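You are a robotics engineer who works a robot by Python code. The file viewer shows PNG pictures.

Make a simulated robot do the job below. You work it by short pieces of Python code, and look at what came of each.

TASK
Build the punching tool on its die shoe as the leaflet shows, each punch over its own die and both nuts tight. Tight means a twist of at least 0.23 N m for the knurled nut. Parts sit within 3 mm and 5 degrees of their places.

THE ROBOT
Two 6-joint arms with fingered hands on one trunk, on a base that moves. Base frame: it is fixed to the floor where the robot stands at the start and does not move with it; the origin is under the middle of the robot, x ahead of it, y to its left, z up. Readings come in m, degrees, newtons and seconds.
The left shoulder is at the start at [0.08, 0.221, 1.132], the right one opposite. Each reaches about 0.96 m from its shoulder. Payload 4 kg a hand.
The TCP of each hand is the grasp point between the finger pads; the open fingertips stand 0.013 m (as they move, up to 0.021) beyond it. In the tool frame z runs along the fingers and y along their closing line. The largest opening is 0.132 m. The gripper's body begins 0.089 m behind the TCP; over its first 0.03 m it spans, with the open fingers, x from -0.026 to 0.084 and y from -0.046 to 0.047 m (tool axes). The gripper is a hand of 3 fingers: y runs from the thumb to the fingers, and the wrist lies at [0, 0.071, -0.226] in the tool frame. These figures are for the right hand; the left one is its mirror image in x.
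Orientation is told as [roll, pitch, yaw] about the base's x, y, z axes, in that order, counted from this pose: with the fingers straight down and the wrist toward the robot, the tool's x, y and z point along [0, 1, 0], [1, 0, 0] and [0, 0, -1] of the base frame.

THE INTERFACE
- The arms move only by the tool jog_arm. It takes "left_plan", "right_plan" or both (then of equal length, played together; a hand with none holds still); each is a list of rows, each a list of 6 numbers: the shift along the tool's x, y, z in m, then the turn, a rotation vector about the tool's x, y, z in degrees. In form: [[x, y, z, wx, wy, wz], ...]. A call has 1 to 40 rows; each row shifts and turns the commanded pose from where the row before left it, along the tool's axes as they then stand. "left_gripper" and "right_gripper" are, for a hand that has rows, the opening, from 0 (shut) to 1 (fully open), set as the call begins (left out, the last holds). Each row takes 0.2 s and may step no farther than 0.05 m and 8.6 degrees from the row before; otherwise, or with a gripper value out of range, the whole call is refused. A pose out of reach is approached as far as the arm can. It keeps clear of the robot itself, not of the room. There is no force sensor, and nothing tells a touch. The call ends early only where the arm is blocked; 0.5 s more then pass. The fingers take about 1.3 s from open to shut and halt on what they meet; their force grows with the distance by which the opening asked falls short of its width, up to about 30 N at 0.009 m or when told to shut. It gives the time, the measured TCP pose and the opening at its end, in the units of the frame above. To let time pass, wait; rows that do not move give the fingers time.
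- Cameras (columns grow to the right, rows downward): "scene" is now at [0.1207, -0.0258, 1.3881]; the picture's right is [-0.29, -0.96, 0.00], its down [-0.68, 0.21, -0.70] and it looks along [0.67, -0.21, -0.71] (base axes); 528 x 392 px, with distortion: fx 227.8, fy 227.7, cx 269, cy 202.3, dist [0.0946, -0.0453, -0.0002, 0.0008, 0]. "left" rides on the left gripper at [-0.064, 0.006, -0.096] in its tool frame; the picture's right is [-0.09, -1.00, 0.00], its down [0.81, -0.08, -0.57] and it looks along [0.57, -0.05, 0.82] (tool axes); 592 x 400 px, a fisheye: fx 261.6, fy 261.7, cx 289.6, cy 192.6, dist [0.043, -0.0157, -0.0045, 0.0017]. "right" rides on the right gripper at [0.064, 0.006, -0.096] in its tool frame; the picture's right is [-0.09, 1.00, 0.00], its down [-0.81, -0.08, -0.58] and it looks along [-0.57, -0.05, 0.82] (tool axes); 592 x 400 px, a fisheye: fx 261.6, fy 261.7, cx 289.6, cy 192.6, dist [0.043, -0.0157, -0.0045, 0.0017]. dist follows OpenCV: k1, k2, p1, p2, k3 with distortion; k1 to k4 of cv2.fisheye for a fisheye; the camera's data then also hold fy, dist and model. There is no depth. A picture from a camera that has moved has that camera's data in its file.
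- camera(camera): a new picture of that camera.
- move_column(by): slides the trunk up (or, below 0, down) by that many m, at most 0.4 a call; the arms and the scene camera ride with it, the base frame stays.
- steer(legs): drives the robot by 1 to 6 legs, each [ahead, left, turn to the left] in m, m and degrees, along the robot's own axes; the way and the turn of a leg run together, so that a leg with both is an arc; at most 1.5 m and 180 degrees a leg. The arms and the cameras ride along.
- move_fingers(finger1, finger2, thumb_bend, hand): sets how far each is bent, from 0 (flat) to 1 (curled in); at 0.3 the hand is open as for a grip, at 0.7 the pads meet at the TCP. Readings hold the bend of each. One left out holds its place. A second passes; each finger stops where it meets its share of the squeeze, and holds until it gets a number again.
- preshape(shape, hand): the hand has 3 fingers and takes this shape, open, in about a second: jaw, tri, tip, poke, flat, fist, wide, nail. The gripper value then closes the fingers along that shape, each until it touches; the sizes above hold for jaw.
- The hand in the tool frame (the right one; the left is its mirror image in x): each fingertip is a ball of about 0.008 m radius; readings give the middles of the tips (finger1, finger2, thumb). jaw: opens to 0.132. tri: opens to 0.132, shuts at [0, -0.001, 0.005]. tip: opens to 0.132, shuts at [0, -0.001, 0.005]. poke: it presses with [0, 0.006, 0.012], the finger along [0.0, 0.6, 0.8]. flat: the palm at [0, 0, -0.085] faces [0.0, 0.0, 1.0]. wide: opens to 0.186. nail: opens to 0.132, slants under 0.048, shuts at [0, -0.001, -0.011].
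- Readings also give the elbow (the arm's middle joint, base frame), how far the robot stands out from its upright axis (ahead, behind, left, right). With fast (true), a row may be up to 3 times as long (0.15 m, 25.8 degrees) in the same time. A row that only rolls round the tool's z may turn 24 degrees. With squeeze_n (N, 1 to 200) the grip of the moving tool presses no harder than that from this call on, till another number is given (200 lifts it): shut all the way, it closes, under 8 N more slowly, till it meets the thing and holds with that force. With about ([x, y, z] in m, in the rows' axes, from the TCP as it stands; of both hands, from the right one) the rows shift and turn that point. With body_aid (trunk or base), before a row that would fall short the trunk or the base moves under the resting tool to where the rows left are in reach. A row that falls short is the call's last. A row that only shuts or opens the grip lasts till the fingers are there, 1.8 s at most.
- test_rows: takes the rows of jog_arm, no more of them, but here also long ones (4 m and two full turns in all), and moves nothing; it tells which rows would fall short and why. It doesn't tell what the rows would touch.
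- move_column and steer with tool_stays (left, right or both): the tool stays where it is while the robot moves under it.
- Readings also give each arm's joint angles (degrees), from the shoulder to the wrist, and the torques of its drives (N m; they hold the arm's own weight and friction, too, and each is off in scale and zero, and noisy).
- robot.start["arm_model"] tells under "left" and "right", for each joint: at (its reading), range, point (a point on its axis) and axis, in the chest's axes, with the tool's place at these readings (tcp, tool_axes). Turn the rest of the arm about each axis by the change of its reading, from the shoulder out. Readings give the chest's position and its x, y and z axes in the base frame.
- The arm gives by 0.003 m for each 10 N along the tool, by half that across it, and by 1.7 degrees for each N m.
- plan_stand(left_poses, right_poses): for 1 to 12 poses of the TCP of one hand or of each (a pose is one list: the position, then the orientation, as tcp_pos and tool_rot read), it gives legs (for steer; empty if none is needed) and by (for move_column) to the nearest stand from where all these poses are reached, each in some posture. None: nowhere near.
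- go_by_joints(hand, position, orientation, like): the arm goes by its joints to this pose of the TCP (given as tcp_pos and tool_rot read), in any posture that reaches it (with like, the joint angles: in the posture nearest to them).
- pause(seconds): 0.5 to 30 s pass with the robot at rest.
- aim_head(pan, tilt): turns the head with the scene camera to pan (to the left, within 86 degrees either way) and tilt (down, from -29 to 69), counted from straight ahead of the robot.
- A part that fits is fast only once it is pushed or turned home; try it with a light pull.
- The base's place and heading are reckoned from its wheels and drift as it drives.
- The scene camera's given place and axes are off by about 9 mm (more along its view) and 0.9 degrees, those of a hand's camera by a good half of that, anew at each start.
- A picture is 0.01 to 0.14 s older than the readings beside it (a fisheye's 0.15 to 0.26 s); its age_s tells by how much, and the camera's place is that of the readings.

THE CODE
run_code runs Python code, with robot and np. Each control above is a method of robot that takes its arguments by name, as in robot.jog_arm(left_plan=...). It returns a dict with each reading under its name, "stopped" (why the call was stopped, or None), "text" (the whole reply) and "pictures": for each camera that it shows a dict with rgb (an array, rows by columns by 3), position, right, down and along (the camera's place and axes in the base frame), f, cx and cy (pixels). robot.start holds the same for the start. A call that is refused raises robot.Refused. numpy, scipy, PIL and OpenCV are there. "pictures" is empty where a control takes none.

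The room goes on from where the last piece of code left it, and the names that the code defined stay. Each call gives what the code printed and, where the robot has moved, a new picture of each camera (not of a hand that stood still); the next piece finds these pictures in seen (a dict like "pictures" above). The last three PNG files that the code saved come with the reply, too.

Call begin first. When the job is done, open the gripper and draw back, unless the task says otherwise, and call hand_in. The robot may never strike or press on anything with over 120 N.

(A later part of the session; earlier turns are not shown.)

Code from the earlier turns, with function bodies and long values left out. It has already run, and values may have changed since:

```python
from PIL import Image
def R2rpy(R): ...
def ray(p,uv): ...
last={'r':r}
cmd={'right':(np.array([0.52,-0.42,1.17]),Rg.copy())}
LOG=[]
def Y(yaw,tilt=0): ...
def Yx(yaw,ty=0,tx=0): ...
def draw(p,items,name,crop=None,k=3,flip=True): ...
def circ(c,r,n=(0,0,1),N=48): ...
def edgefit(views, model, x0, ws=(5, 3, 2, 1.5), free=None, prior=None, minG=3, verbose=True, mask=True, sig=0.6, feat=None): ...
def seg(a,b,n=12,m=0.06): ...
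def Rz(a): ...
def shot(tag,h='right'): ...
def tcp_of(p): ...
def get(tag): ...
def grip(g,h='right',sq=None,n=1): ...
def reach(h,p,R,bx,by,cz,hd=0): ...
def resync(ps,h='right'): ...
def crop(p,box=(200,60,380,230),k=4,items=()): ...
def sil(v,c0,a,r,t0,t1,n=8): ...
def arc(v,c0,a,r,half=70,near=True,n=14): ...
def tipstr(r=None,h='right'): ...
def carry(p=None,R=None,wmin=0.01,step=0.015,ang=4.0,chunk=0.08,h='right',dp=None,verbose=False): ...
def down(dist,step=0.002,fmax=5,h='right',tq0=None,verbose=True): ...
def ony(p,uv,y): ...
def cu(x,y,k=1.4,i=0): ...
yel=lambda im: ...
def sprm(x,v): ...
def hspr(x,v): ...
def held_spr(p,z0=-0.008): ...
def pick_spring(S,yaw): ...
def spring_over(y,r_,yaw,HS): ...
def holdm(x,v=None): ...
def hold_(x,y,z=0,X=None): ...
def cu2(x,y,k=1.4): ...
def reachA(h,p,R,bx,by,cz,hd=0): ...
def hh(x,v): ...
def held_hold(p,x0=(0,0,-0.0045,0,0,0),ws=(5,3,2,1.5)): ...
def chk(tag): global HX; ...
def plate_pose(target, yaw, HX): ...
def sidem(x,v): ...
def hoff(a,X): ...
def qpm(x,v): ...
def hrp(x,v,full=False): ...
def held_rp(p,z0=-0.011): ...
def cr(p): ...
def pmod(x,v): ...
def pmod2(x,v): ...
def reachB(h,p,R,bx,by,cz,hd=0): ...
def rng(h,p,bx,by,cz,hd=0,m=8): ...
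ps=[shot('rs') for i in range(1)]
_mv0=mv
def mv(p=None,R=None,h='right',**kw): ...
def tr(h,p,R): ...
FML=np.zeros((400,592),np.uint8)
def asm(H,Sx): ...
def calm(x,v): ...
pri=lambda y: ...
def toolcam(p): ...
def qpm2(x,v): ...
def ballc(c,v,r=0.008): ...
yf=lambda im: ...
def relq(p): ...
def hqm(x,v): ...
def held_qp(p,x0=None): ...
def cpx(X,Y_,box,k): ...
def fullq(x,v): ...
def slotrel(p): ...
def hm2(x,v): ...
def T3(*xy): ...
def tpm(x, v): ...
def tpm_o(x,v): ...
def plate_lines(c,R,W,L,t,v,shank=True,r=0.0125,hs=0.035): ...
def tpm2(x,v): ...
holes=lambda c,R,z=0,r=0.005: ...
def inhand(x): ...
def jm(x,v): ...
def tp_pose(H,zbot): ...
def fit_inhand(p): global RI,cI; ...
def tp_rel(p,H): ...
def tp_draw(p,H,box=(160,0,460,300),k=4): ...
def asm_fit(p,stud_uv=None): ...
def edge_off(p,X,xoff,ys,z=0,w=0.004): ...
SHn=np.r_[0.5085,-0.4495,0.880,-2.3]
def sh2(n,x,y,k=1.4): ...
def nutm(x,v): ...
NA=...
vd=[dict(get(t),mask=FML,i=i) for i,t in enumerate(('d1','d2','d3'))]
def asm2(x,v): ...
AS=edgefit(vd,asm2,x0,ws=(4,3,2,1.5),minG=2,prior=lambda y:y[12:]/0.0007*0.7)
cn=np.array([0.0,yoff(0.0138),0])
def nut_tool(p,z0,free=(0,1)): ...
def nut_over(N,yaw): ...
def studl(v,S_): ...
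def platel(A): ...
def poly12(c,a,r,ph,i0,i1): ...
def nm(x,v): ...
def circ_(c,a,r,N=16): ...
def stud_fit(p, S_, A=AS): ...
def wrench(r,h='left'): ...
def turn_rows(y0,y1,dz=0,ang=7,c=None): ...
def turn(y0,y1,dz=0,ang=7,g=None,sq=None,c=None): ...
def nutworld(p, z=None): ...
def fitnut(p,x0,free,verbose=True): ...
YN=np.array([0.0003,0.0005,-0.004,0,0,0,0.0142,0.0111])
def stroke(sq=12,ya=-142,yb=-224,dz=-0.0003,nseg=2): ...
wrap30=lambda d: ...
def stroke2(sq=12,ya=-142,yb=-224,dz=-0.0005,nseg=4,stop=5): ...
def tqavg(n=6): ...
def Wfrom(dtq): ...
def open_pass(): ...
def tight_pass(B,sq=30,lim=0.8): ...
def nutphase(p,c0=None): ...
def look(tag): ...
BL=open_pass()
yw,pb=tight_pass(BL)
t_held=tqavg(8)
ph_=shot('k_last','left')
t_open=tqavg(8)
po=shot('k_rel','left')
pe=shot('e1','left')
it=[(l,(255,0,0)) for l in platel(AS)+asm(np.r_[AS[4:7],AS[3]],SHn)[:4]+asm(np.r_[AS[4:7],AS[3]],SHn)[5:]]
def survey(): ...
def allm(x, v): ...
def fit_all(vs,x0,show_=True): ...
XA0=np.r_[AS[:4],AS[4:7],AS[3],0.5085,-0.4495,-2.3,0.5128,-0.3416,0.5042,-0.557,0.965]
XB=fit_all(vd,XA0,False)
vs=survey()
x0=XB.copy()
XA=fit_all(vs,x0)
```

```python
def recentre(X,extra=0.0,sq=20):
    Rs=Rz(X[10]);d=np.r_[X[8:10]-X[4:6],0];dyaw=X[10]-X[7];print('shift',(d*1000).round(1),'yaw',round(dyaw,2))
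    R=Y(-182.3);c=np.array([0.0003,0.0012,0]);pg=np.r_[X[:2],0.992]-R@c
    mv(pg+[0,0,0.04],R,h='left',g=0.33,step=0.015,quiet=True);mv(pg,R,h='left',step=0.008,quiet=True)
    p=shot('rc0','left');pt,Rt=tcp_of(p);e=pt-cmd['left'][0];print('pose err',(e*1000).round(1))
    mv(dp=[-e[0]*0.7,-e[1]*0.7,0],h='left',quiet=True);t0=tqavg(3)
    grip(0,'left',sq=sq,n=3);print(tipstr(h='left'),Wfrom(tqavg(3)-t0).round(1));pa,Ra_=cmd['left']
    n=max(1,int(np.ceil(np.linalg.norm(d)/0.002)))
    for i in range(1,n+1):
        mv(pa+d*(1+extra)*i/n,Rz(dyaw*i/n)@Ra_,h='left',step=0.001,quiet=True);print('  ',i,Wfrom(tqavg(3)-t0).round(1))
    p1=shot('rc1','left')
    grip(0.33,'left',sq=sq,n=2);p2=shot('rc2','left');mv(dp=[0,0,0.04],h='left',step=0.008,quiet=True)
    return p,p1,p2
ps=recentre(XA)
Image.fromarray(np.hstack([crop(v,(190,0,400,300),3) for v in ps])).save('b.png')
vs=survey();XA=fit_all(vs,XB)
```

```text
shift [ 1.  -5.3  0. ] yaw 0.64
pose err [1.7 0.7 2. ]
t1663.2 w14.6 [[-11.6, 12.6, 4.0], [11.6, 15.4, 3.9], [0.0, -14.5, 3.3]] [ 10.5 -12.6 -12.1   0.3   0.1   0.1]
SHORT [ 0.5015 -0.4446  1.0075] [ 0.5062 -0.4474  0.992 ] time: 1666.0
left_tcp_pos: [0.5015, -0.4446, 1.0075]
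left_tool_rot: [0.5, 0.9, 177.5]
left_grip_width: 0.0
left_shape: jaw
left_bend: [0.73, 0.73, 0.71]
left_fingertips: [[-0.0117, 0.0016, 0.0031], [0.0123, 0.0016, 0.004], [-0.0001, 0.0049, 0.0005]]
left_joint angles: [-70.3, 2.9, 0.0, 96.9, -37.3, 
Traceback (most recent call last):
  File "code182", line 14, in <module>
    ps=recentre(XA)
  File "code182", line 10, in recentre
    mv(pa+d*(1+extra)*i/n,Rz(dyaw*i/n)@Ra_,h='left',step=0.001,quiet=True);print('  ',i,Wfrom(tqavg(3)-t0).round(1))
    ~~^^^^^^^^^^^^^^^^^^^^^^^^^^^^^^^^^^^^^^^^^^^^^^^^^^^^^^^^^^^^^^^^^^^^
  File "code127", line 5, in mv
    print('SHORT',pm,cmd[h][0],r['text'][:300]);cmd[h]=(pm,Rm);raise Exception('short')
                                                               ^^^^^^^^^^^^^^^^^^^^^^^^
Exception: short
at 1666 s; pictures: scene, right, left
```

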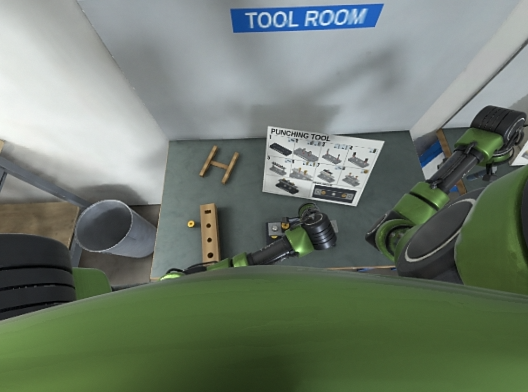

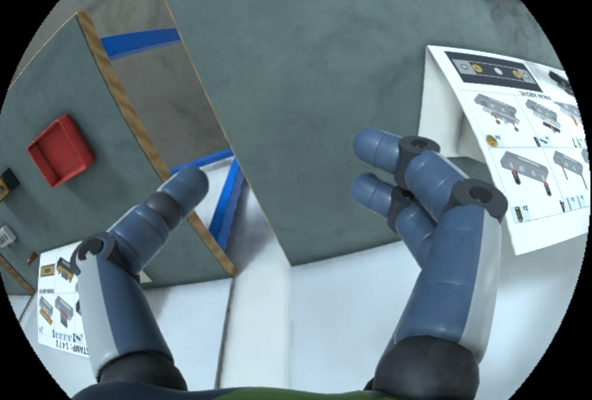

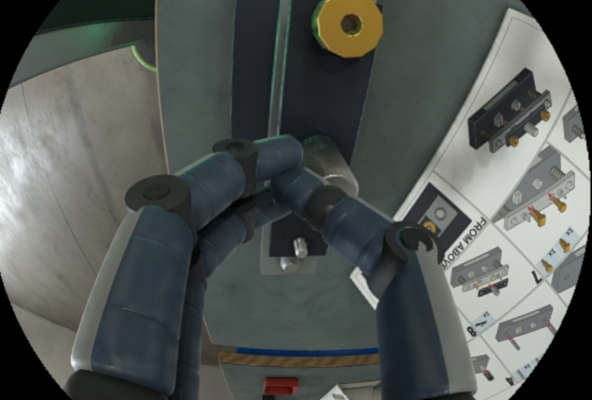

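```python
print(last['r']['text'])
p=get('rc0');print(tcp_of(p)[0],p['cmd'][0],p['tips'])
Image.fromarray(np.hstack([crop(p,(150,0,450,330),3),crop(seen['left'],(150,0,450,330),3)])).save('a.png')
```

```text
time: 1666.0
left_tcp_pos: [0.5015, -0.4446, 1.0075]
left_tool_rot: [0.5, 0.9, 177.5]
left_grip_width: 0.0
left_shape: jaw
left_bend: [0.73, 0.73, 0.71]
left_fingertips: [[-0.0117, 0.0016, 0.0031], [0.0123, 0.0016, 0.004], [-0.0001, 0.0049, 0.0005]]
left_joint angles: [-70.3, 2.9, 0.0, 96.9, -37.3, -83.1, -113.0]
left_joint torques: [3.92, 2.55, -0.88, 0.15, -0.33, 1.93, 1.02]
left_elbow: [0.3145, -0.1176, 1.2124]
right_tcp_pos: [0.5945, -0.9258, 1.1322]
right_tool_rot: [0.0, 0.3, 74.9]
right_grip_width: 0.0659
right_shape: nail
right_bend: [0.51, 0.51, 0.48]
right_fingertips: [[0.0123, 0.0412, 0.0008], [-0.0117, 0.041, 0.001], [0.0001, -0.0419, -0.0001]]
right_joint angles: [47.8, 18.3, 0.0, 97.9, -33.1, -91.5, -131.1]
right_joint torques: [-0.77, 18.59, -0.69, 6.89, -0.44, 0.08, 0.1]
right_elbow: [0.3968, -0.6206, 1.2419]
left joints allow a turn about the tool's z of: [50.0, -50.0]
trunk travel left (down, up): [-0.835, 0.005]
robot x, y, heading: [0.2181, -0.2842, 0.0]
stands out: [0.458, 0.29, 0.314, 0.72]
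chest position: [0.2115, -0.283, 1.5828]
chest axes: [[1.0, 0.0013, 0.0026], [-0.0013, 1.0, -0.001], [-0.0026, 0.001, 1.0]]
head pan, tilt: [-5.0, 68.7]
[ 0.5088 -0.4445  0.994 ] [ 0.5071 -0.4452  0.992 ] [[-0.012   0.029   0.0054]
 [ 0.0121  0.0284  0.0047]
 [ 0.     -0.0312  0.0044]]
at 1666 s; pictures: a.png
```

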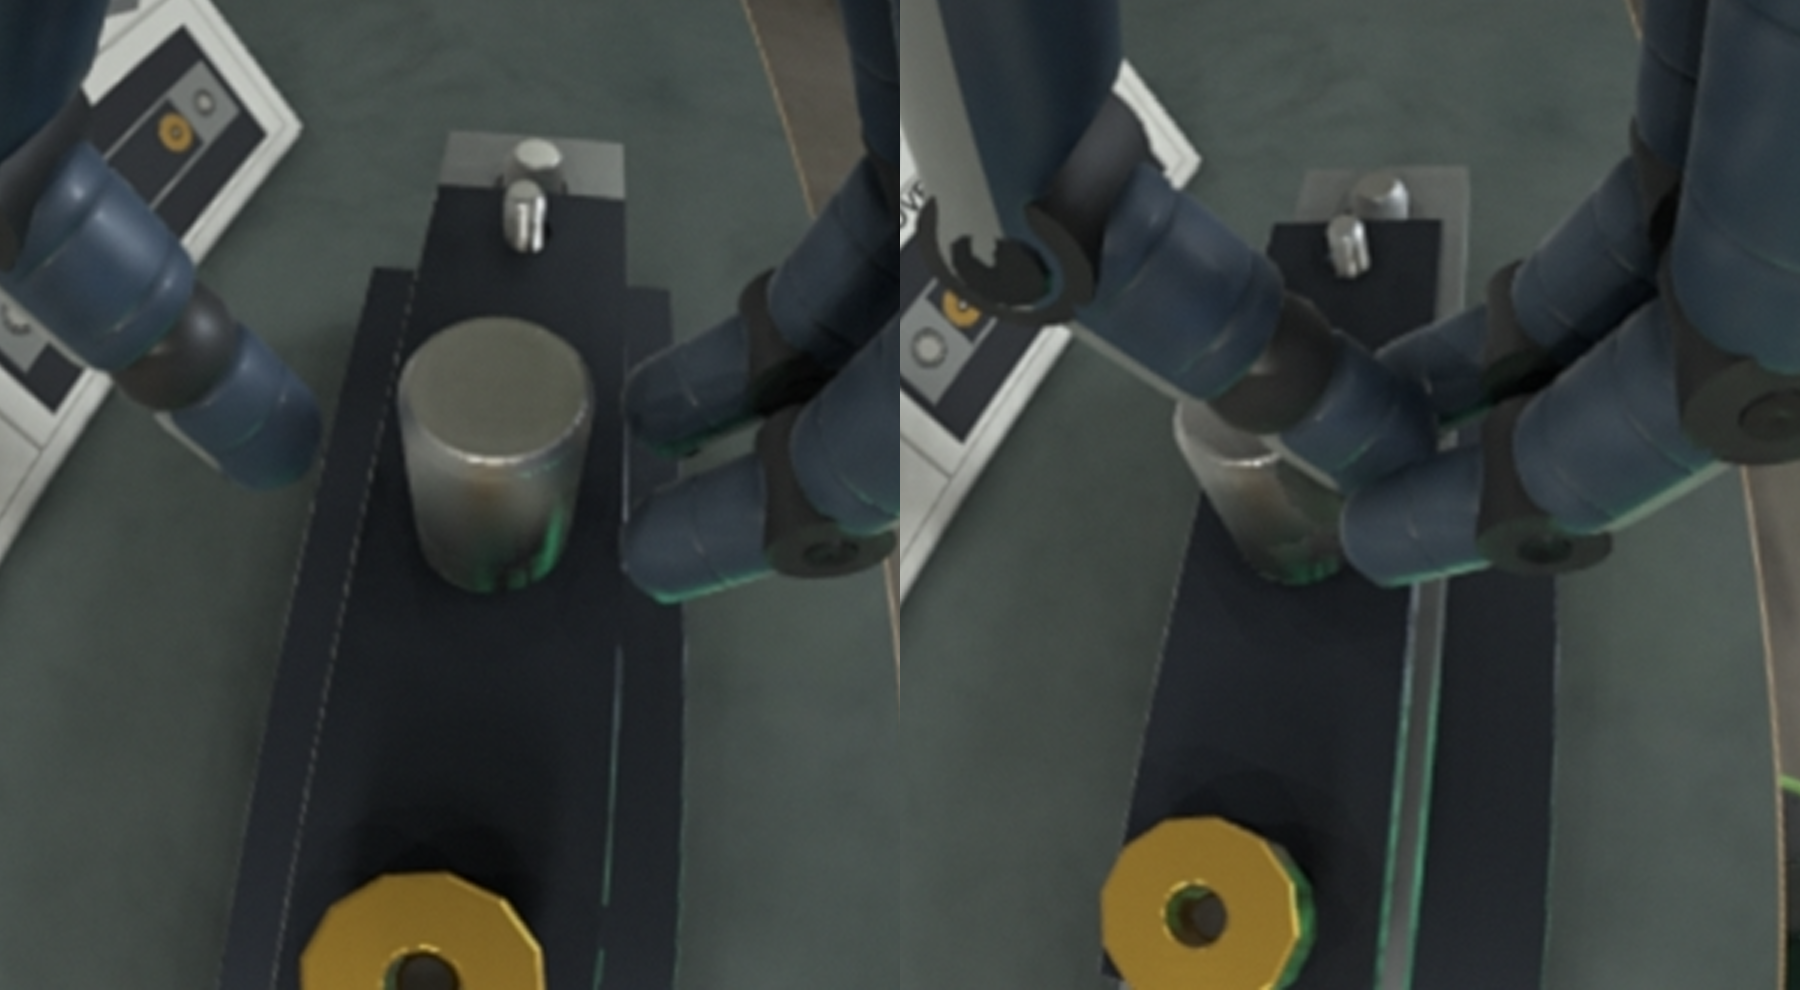

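```python
cmd['left']=(np.array([0.5062,-0.4474,0.992]),Rz(0.21)@Y(-182.3))
r=_mv0(dp=[0,0,0.045],h='left',step=0.005)
r=grip(0.6,'left',sq=20,n=2)
p=shot('rc3','left');print(tcp_of(p)[0]-cmd['left'][0])
draw(p,[(l,(255,0,0)) for l in allm(np.r_[XB[:16],np.zeros(3)],dict(p,i=0))],'a.png',(150,0,450,330),3)
```

```text
at [ 0.5073 -0.4474  1.0387] [  0.3   0.2 177.8] err mm [1.1 0.  1.7] deg [-0.3 -0.2 -0.1] w 0.0 q [-70.0, 4.0, 102.0, -37.0, -88.0, -117.0] cz 1.5822
[0.0008 0.0008 0.0018]
at 1673 s; pictures: scene, right, left, a.png
```

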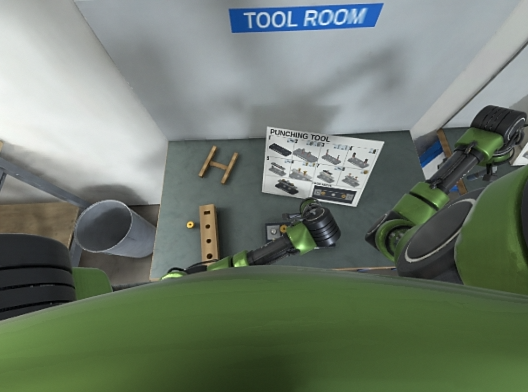

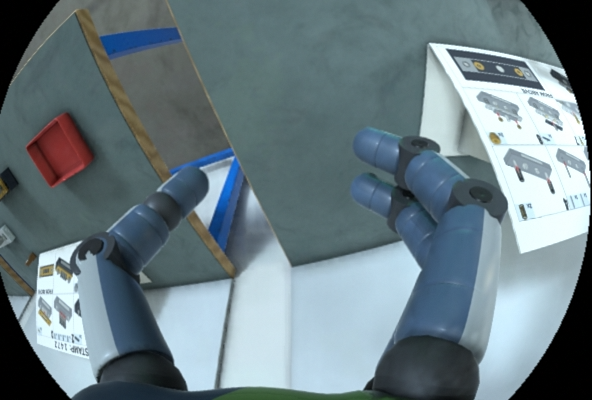

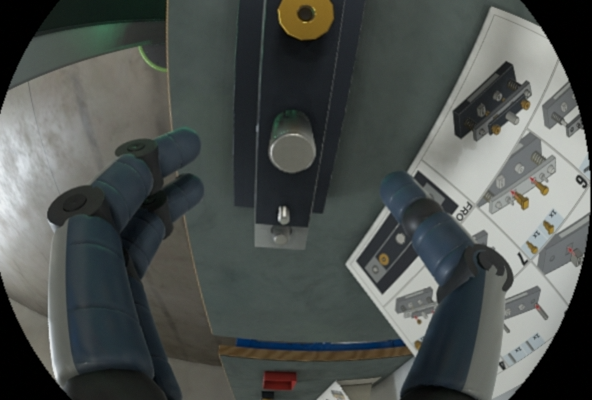

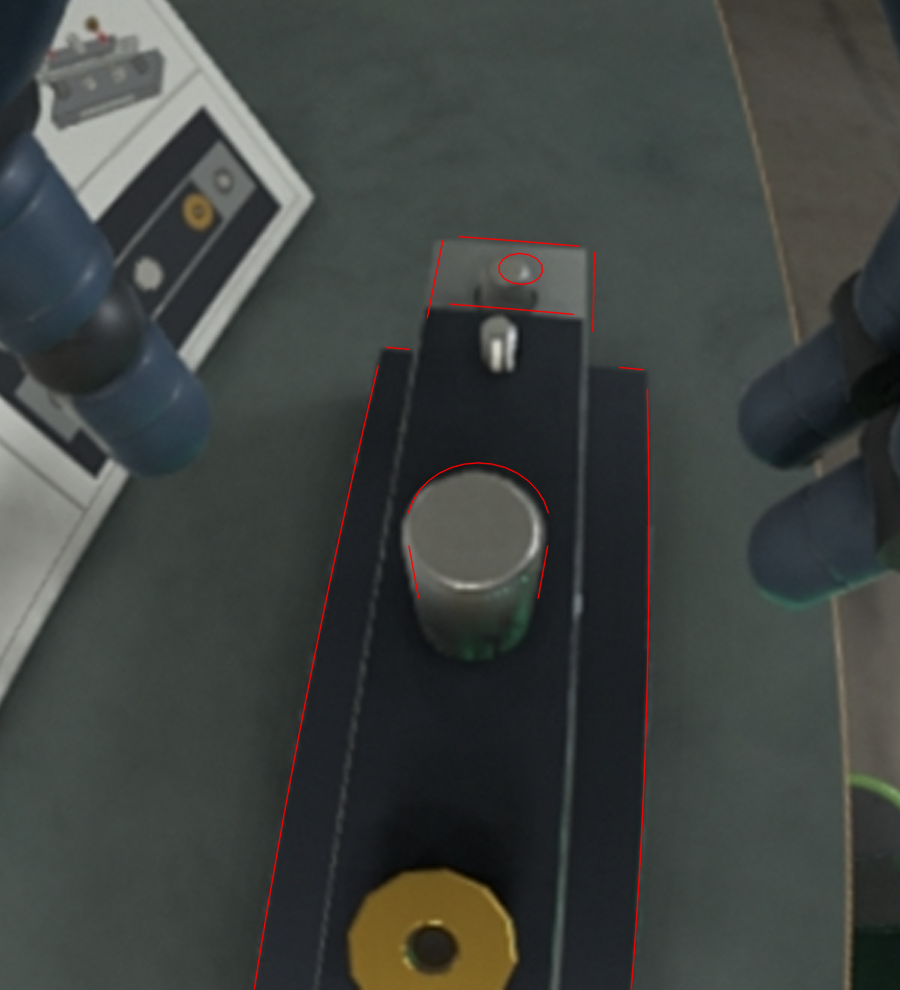

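```python
vs=survey();x0=XB.copy();XA=fit_all(vs,x0)
p=seen['scene']
Image.fromarray(robot.camera(camera='scene')['pictures']['scene']['rgb'][195:275,245:365]).resize((960,640),Image.BICUBIC).save('b.png')
```

```text
code34:5: RuntimeWarning: invalid value encountered in sqrt
  d=c0-v['position'];d=d-a*(a@d);L=np.linalg.norm(d);d/=L;e=np.cross(a,d);sn=r/L;cs=np.sqrt(1-sn*sn)
edgefit n 534 med|r| 0.21
shoe [ 0.5083 -0.4491 -2.2378] | holder rel [0.7 1.8] z 0.9522 dyaw 0.92 | top rel [ 0.3 -0.4] z 0.9675 dyaw 1.04 | pillars [ -0.2 108.4] [   2.5 -107.7] 0.9623
at 1681 s; pictures: scene, left, a.png, b.png
```

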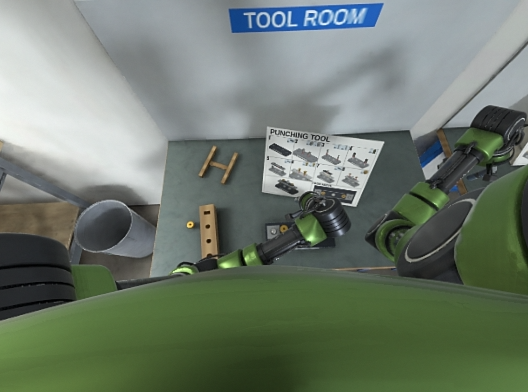

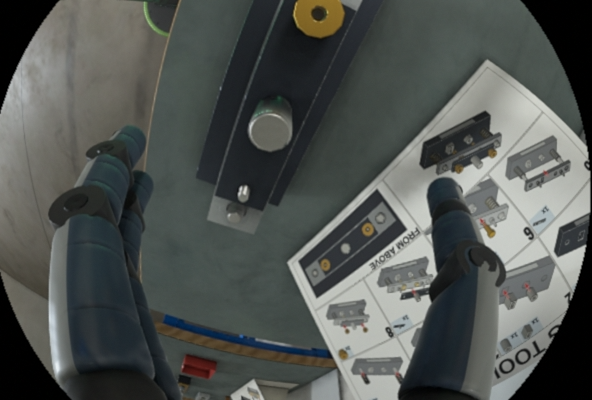

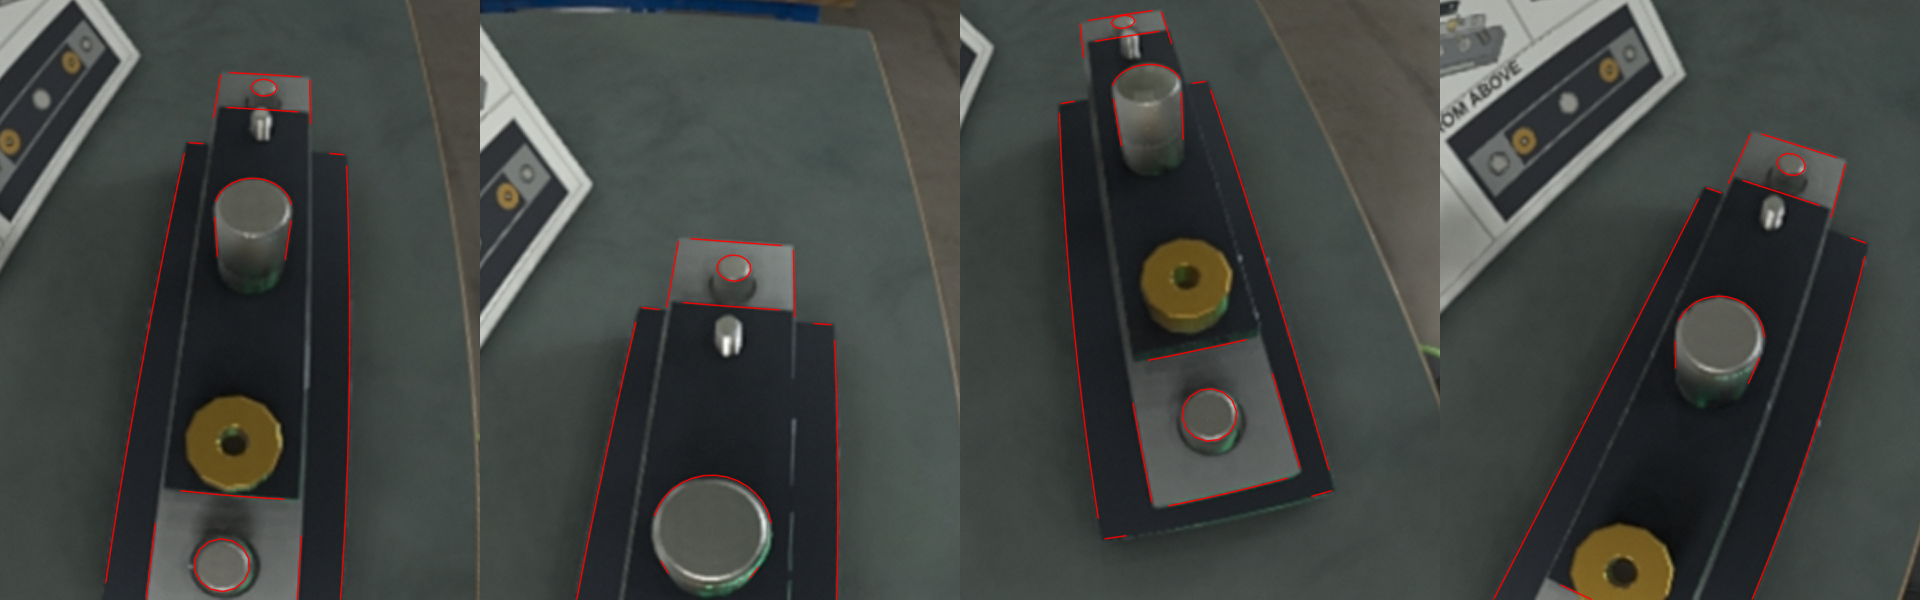

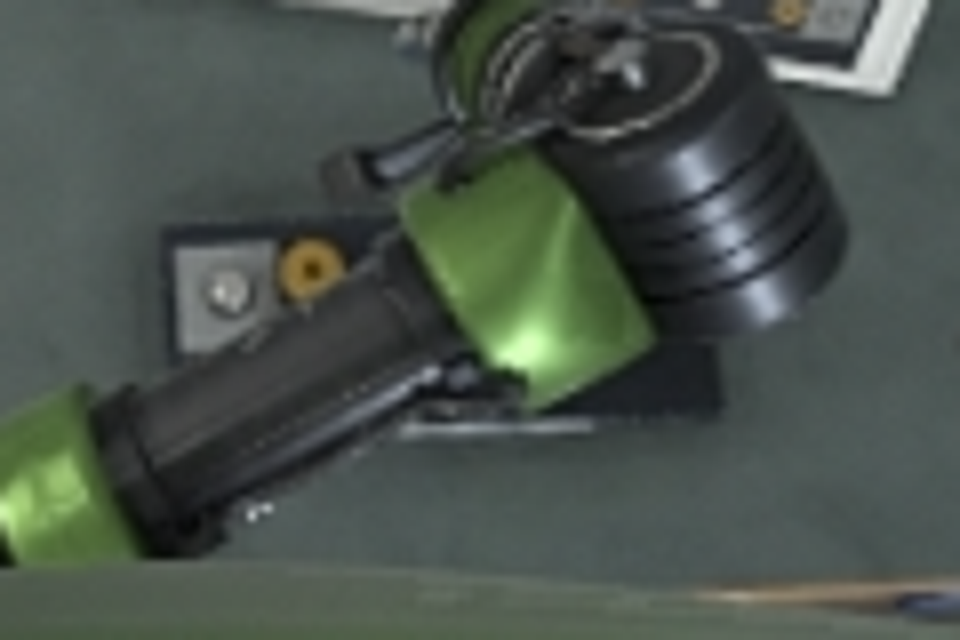

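```python
mv([0.58,-0.15,1.04],Y(-160),h='left',step=0.03,quiet=True)
RGn=Y(-158);pg=np.r_[NA[:2],0.868]-RGn@cn
print(reach('left',pg,RGn,0.2183,-0.2845,1.583),tr('left',pg+[0,0,0.055],RGn))
mv(pg+[0,0,0.055],RGn,h='left',g=0.30,step=0.02,hold=3)
p=shot('m0','left');pt,Rt=tcp_of(p);x,q=nut_tool(p,Rt.T@(np.r_[NA[:2],0.869]-pt));print(pt+Rt@x)
draw(p,[(seg([0.45,-0.086+0.025,0.9],[0.66,-0.072+0.025,0.9],30,0),(255,0,0))],'a.png',None,2)
```

```text
(11, [10, -19, 94, -13, -37, -161], 1.22) every row is in reach
at [0.5994 0.0044 0.9256] [   0.4    0.  -158.7] err mm [3.5 0.3 2.6] deg [-0.4 -0.1 -0.7] w 0.039 q [10.0, -21.0, 105.0, -9.0, -46.0, -165.0] cz 1.5829
m0 nut top in tool [ 0.2  4.1 56.1] t1687.1 w39.0 [[-12.0, 28.1, 5.7], [12.2, 27.6, 5.3], [0.1, -28.6, 4.0]]
[0.5954 0.0017 0.869 ]
at 1687 s; pictures: scene, left, a.png
```

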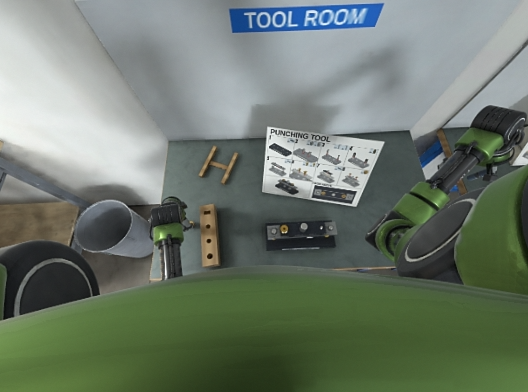

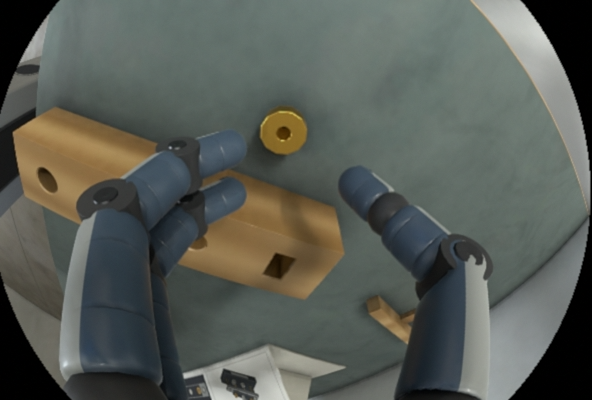

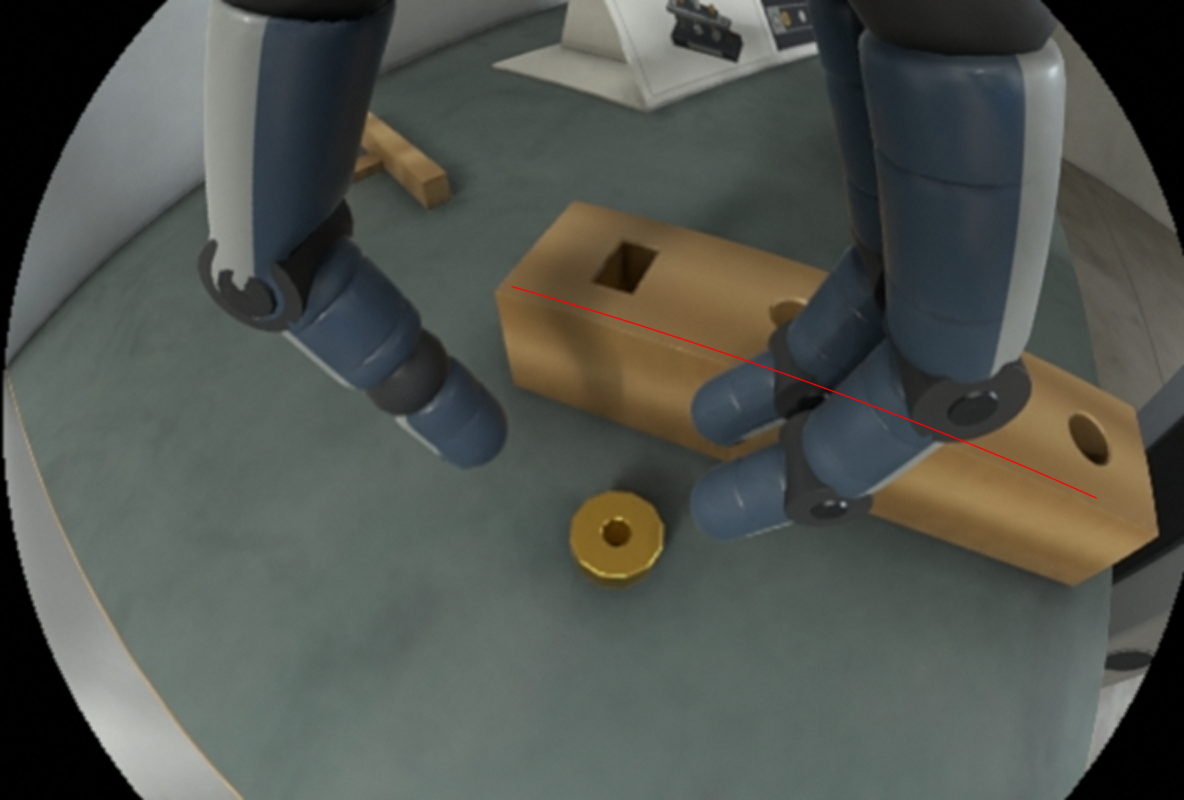

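```python
q=toolcam(p)
for uv in [(591-970/2,399-405/2),(591-1030/2,399-385/2),(591-830/2,399-508/2)]:
    d=ray(q,np.array(uv));t=(-0.021-q['position'][0])/d[0];P_=q['position']+t*d;Pm=P_*[-1,1,1];print((P_*1000).round(0),'far finger in base',(pg+RGn@Pm).round(3))
resync([p],'left')
NA2=np.r_[0.5951,0.0026,0.869];pg=np.r_[NA2[:2],0.868]-RGn@cn
mv(pg+[0,0,0.035],RGn,h='left',step=0.008)
ok,tq=down(0.031,0.005,fmax=4,h='left')
p=shot('m1','left');pt,Rt=tcp_of(p);x,q=nut_tool(p,Rt.T@(NA2-pt));print(pt)
draw(p,[],'a.png',None,2)
```

```text
[-21.  48. -45.] far finger in base [ 0.559 -0.033  0.913]
[-21.  54. -51.] far finger in base [ 0.553 -0.036  0.919]
[-21.  40. -15.] far finger in base [ 0.567 -0.03   0.883]
resync [ 3.2 -0.5  2.1] [-0.28 -0.09 -0.66]
at [0.5974 0.0035 0.9027] [   0.1   -0.2 -157.7] err mm [ 1.2  0.5 -0.3] deg [-0.2  0.1  0.3] w 0.039 q [10.0, -20.0, 102.0, -11.0, -42.0, -162.0] cz 1.5829
  down [(0.8986, 0.1, -0.6), (0.8941, -0.8, -0.9), (0.8897, -0.7, 0.6), (0.8853, -0.7, -0.6), (0.8809, 0.4, -0.8), (0.8764, -0.8, -0.6), (0.872, -0.5, -0.9)] t1693.3 w39.0 [[-12.0, 28.1, 5.7], [12.2, 27.6, 5.3], [0.1, -28.6, 4.0]]
m1 nut top in tool [1.9 1.1 3.6] t1693.8 w39.0 [[-12.0, 28.1, 5.7], [12.2, 27.6, 5.3], [0.1, -28.6, 4.0]]
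[0.5961 0.0038 0.8726]
at 1694 s; pictures: scene, left, a.png
```

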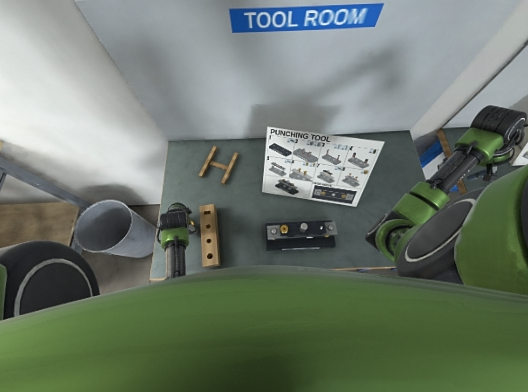

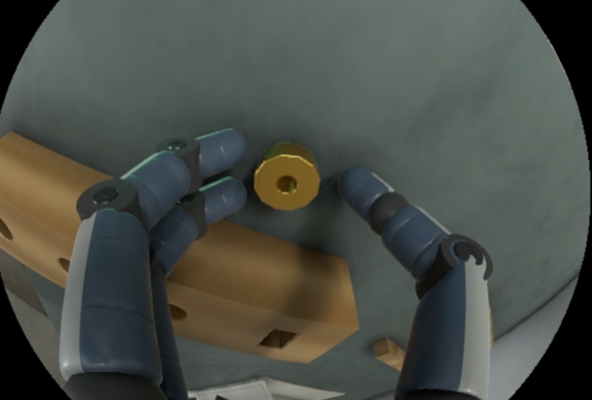

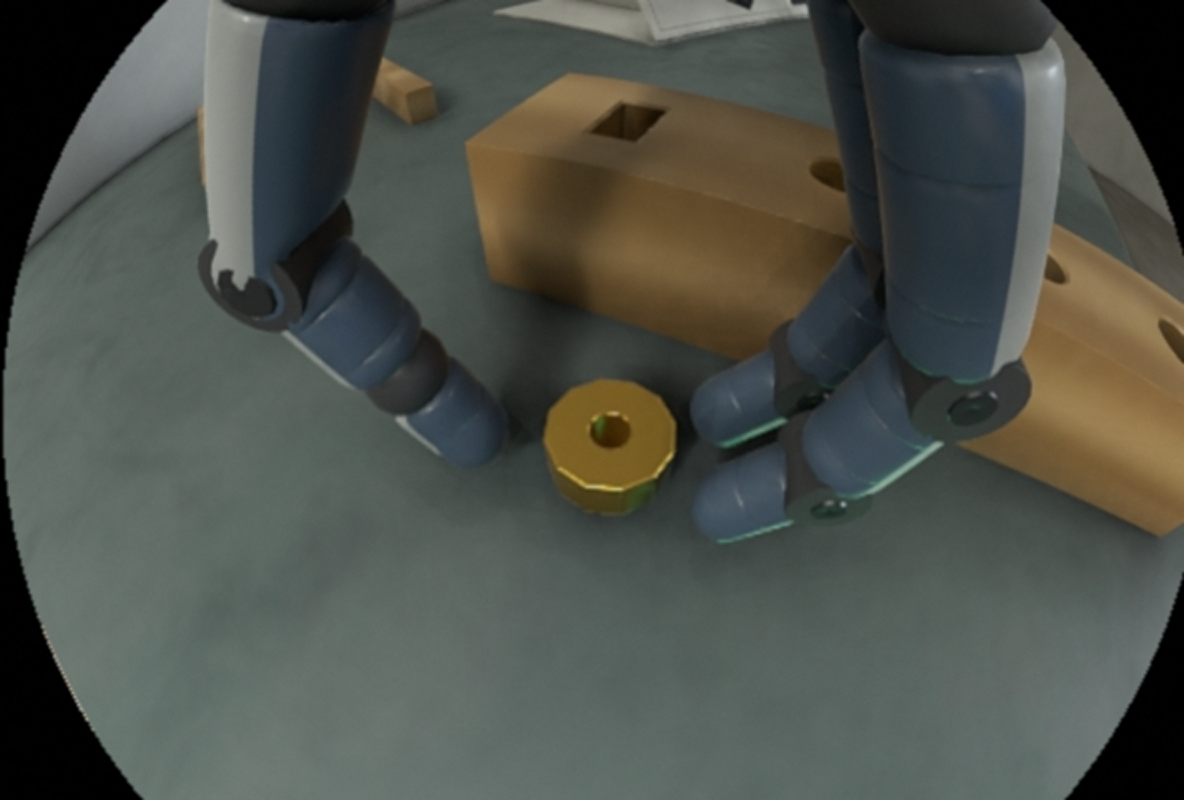

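```python
mv(dp=cmd['left'][1]@np.array([0.0007,0,0]),h='left',quiet=True)
ok,tq=down(0.0045,0.0025,fmax=3,h='left')
p=shot('m2','left');zt=tcp_of(p)[0][2];x,q=nut_tool(p,[0,0.0012,-0.002]);print(zt)
r=grip(0,'left',sq=12,n=3);print(tipstr(h='left'))
mv(dp=[0,0,0.02],h='left',step=0.005)
p=shot('m3','left');x,q=nut_tool(p,[0,0.0012,-0.002])
carry([0.596,0.003,0.96],Y(-150),h='left',wmin=0.016,step=0.010,ang=3,chunk=0.1)
carry([0.57,-0.25,1.03],Y(-175),h='left',wmin=0.016,step=0.012,ang=3,chunk=0.16)
STR=XA[4:7]+Rz(XA[7])@[0,-0.07,0];STR[2]=0.980;print(STR)
RN=Y(-182);NH=np.array([0.0003,0.0006,0.018])
carry([0.56,-0.50,1.035],RN,h='left',wmin=0.016,step=0.012,ang=3,chunk=0.16)
carry(np.r_[STR[:2],1.03]-RN@NH*[1,1,0],RN,h='left',wmin=0.016,step=0.008,chunk=0.16)
carry(STR+[0,0,0.012]-RN@NH,RN,h='left',wmin=0.016,step=0.005,chunk=0.16)
p=shot('m5','left');y,q=fitnut(p,np.r_[0.0003,0.0005,-0.002,YN[3:]],[0,1,2,3,4,5]);print(np.degrees(y[3:5]))
draw(p,[(l,(255,0,0)) for l in studl(p,STR)+platel(XA)],'a.png',(190,40,400,260),5)
```

```text
down [(0.8698, -1.7, -0.3), (0.8675, -1.4, -0.1)] t1695.9 w39.0 [[-12.0, 28.1, 5.7], [12.2, 27.6, 5.3], [0.1, -28.6, 4.0]]
m2 nut top in tool [ 0.7  1.3 -2. ] t1696.4 w39.0 [[-12.0, 28.1, 5.7], [12.2, 27.6, 5.3], [0.1, -28.6, 4.0]]
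0.8665302660664288
t1698.3 w19.7 [[-11.8, 16.4, 4.5], [11.9, 17.5, 5.4], [-0.6, -17.6, 3.3]]
at [0.5973 0.0032 0.8866] [   0.1   -0.1 -157.7] err mm [ 0.8  0.8 -0.9] deg [-0.1  0.1  0.3] w 0.0193 q [10.0, -20.0, 98.0, -12.0, -40.0, -161.0] cz 1.5829
m3 nut top in tool [ 1.3  0.4 -2. ] t1700.3 w19.3 [[-11.8, 16.4, 4.5], [11.9, 17.5, 5.4], [-0.4, -18.6, 3.7]]
at [0.5959 0.0037 0.9589] [   0.    -0.1 -149.9] err mm [-0.1  0.7 -1.1] deg [-0.1  0.1  0.1] w 0.0193 q [8.0, -22.0, 112.0, -18.0, -54.0, -152.0] cz 1.5829
   t1702.3 w19.3 [[-11.8, 16.4, 4.5], [11.9, 17.5, 5.4], [-0.4, -18.6, 3.7]]
at [ 0.5717 -0.2503  1.0296] [  -0.3    0.  -174.8] err mm [ 1.7 -0.3 -0.4] deg [0.3 0.  0.2] w 0.0192 q [-43.0, -15.0, 119.0, -30.0, -77.0, -132.0] cz 1.583
   t1707.7 w19.2 [[-11.8, 16.4, 4.5], [11.9, 17.5, 5.4], [0.7, -18.1, 3.4]]
[ 0.5075 -0.5173  0.98  ]
at [ 0.5635 -0.501   1.0339] [  0.    0.  178.3] err mm [ 3.5 -1.  -1.1] deg [0.  0.  0.3] w 0.0192 q [-66.0, 15.0, 87.0, -36.0, -83.0, -117.0] cz 1.583
   t1713.2 w19.2 [[-11.8, 16.4, 4.5], [11.9, 17.5, 5.4], [0.7, -18.1, 3.4]]
at [ 0.5108 -0.5175  1.0289] [  0.1   0.  178.3] err mm [ 2.7 -0.5 -1.1] deg [-0.1  0.   0.3] w 0.0191 q [-72.0, 14.0, 87.0, -38.0, -86.0, -112.0] cz 1.583
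   t1715.2 w19.1 [[-11.8, 16.4, 4.5], [11.9, 17.5, 5.4], [0.7, -18.1, 3.4]]
at [ 0.5123 -0.5175  1.0084] [  0.1   0.  178.3] err mm [ 4.2 -0.5 -1.6] deg [-0.1  0.   0.3] w 0.0191 q [-72.0, 14.0, 83.0, -38.0, -83.0, -110.0] cz 1.583
   t1716.7 w19.1 [[-11.8, 16.4, 4.5], [11.9, 17.5, 5.4], [0.7, -18.1, 3.4]]
m5 c [-0.4  0.4 -4.4] ph -11.9
[-0.3403 -0.9456]
at 1717 s; pictures: scene, left, a.png
```

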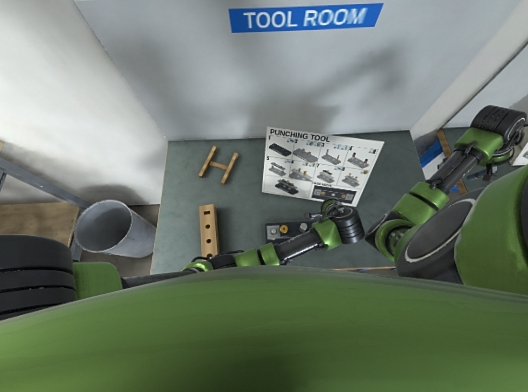

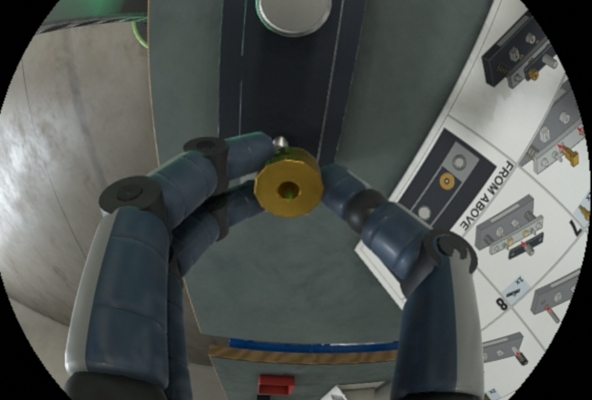

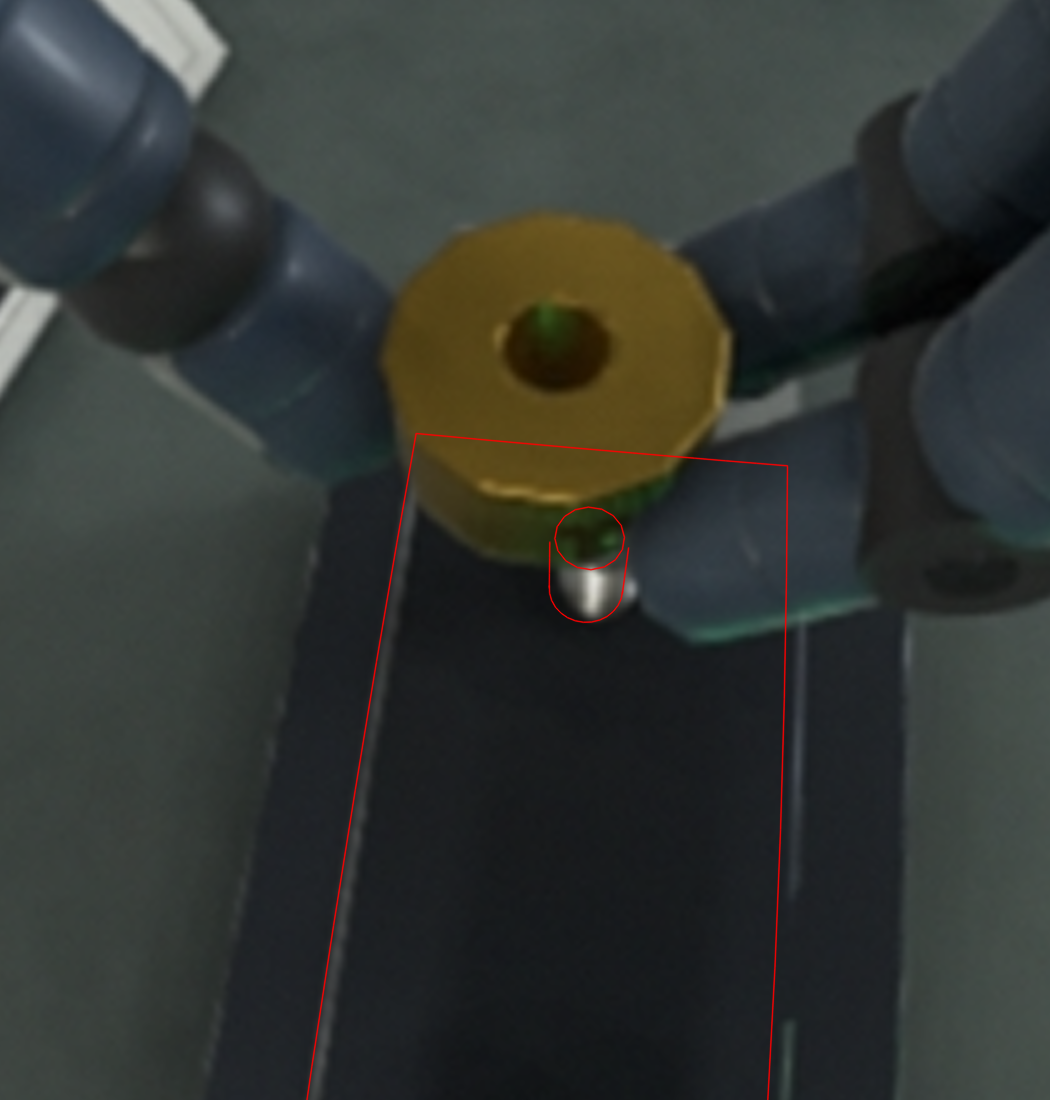

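```python
NH=np.array([0.0003,0.0004,0.0166])
d=stud_fit(p,STR);pt,Rt=tcp_of(p);e=pt+Rt@NH-STR-d;print(d*1000,e*1000)
mv(dp=[-e[0],-e[1],-0.002],h='left',step=0.002,quiet=True)
p=shot('m6','left');x,q=nut_tool(p,[0,0.0005,-0.0035]);d=stud_fit(p,STR);pt,Rt=tcp_of(p);e=pt+Rt@NH-STR-d;print(d*1000,e*1000)
draw(p,[(l,(255,0,0)) for l in studl(p,STR+d)+platel(XA)]+[(seg(pt+Rt@NH,np.r_[(pt+Rt@NH)[:2],0.9674],4,0),(0,255,0))],'a.png',(230,100,350,220),8)
```

```text
[-1.1962 -1.0484  0.    ] [ 4.8763  0.2518 12.3542]
m6 nut top in tool [ 0.3  0.4 -3.5] t1718.7 w19.1 [[-11.8, 16.4, 4.5], [11.9, 17.5, 5.4], [0.7, -18.1, 3.4]]
[-1.1301 -0.7702  0.    ] [-0.3075  0.7837 10.0776]
at 1719 s; pictures: scene, left, a.png
```

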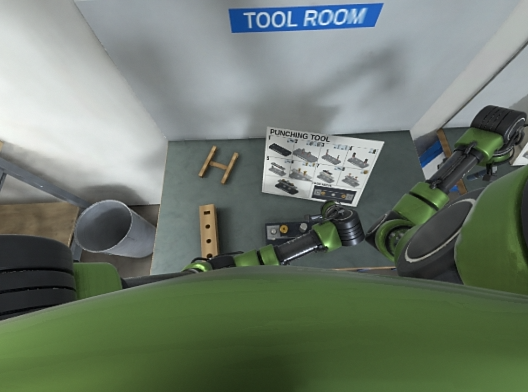

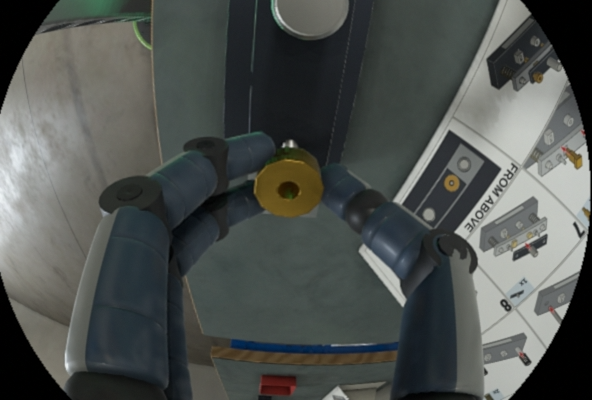

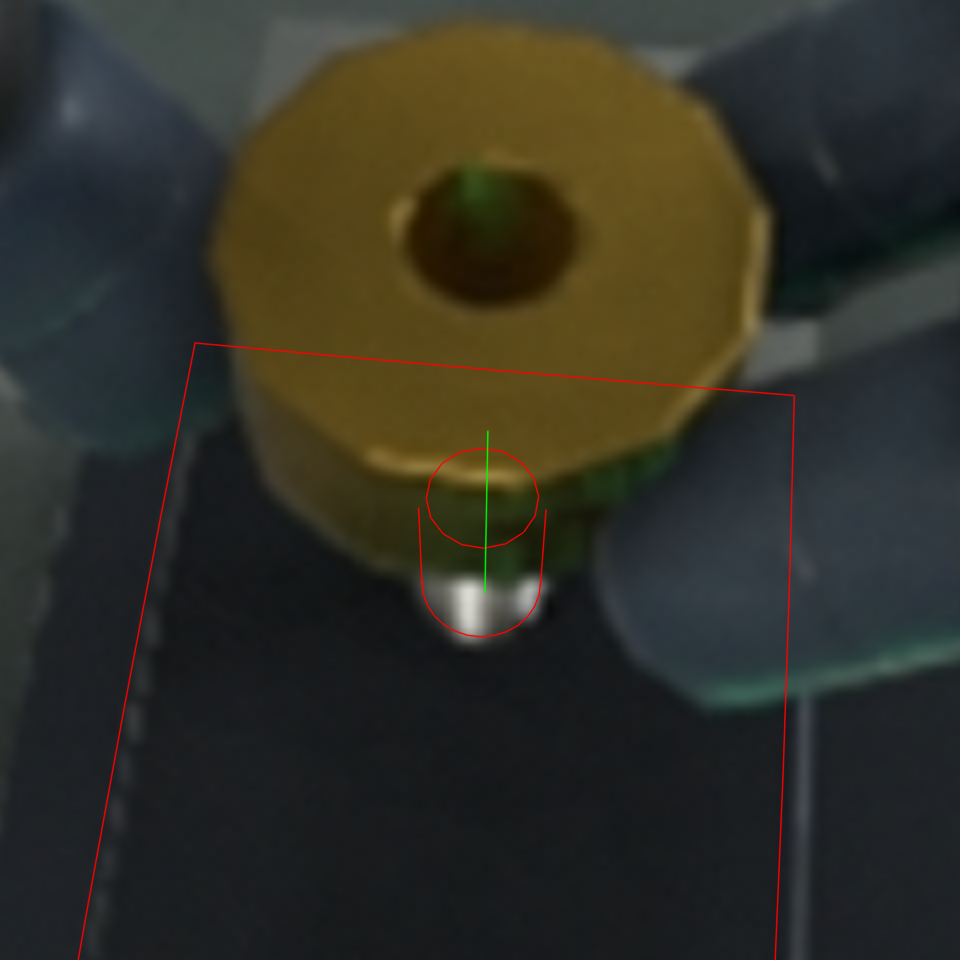

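```python
mv(dp=[0.0002,-0.0004,-0.006],h='left',step=0.003,quiet=True)
ok,tq=down(0.014,0.001,fmax=3.8,h='left',tq0=tqavg(4))
p=shot('m7','left');x,q=nut_tool(p,[0,0.0005,-0.0035]);pt,Rt=tcp_of(p);print((pt+Rt@NH-STR-d)*1000)
draw(p,[(l,(255,0,0)) for l in studl(p,STR+d)+platel(XA)],'a.png',(220,80,370,240),6)
```

```text
down [(1.001, -2.8, -0.1), (1.0, -1.5, 0.5), (0.999, -0.7, 0.1), (0.998, -0.9, 1.0), (0.997, -1.7, 0.2), (0.996, -2.0, 0.3), (0.995, -1.5, -0.4), (0.994, -1.5, 0.1), (0.993, -0.6, 0.5), (0.992, -1.3, 0.7), (0.991, -1.1, -0.1), (0.99, -1.4, -1.0), (0.989, -0.7, 1.6), (0.988, 0.1, 2.7)] t1728.3 w19.3 [[-11.8, 16.4, 4.5], [11.9, 17.5, 5.4], [-0.1, -17.6, 4.3]]
m7 nut top in tool [ 0.7  0.3 -3.5] t1728.8 w19.3 [[-11.8, 16.4, 4.5], [11.9, 17.5, 5.4], [-0.1, -17.6, 4.3]]
[ 0.7104 -0.2309 -8.8977]
at 1729 s; pictures: scene, left, a.png
```

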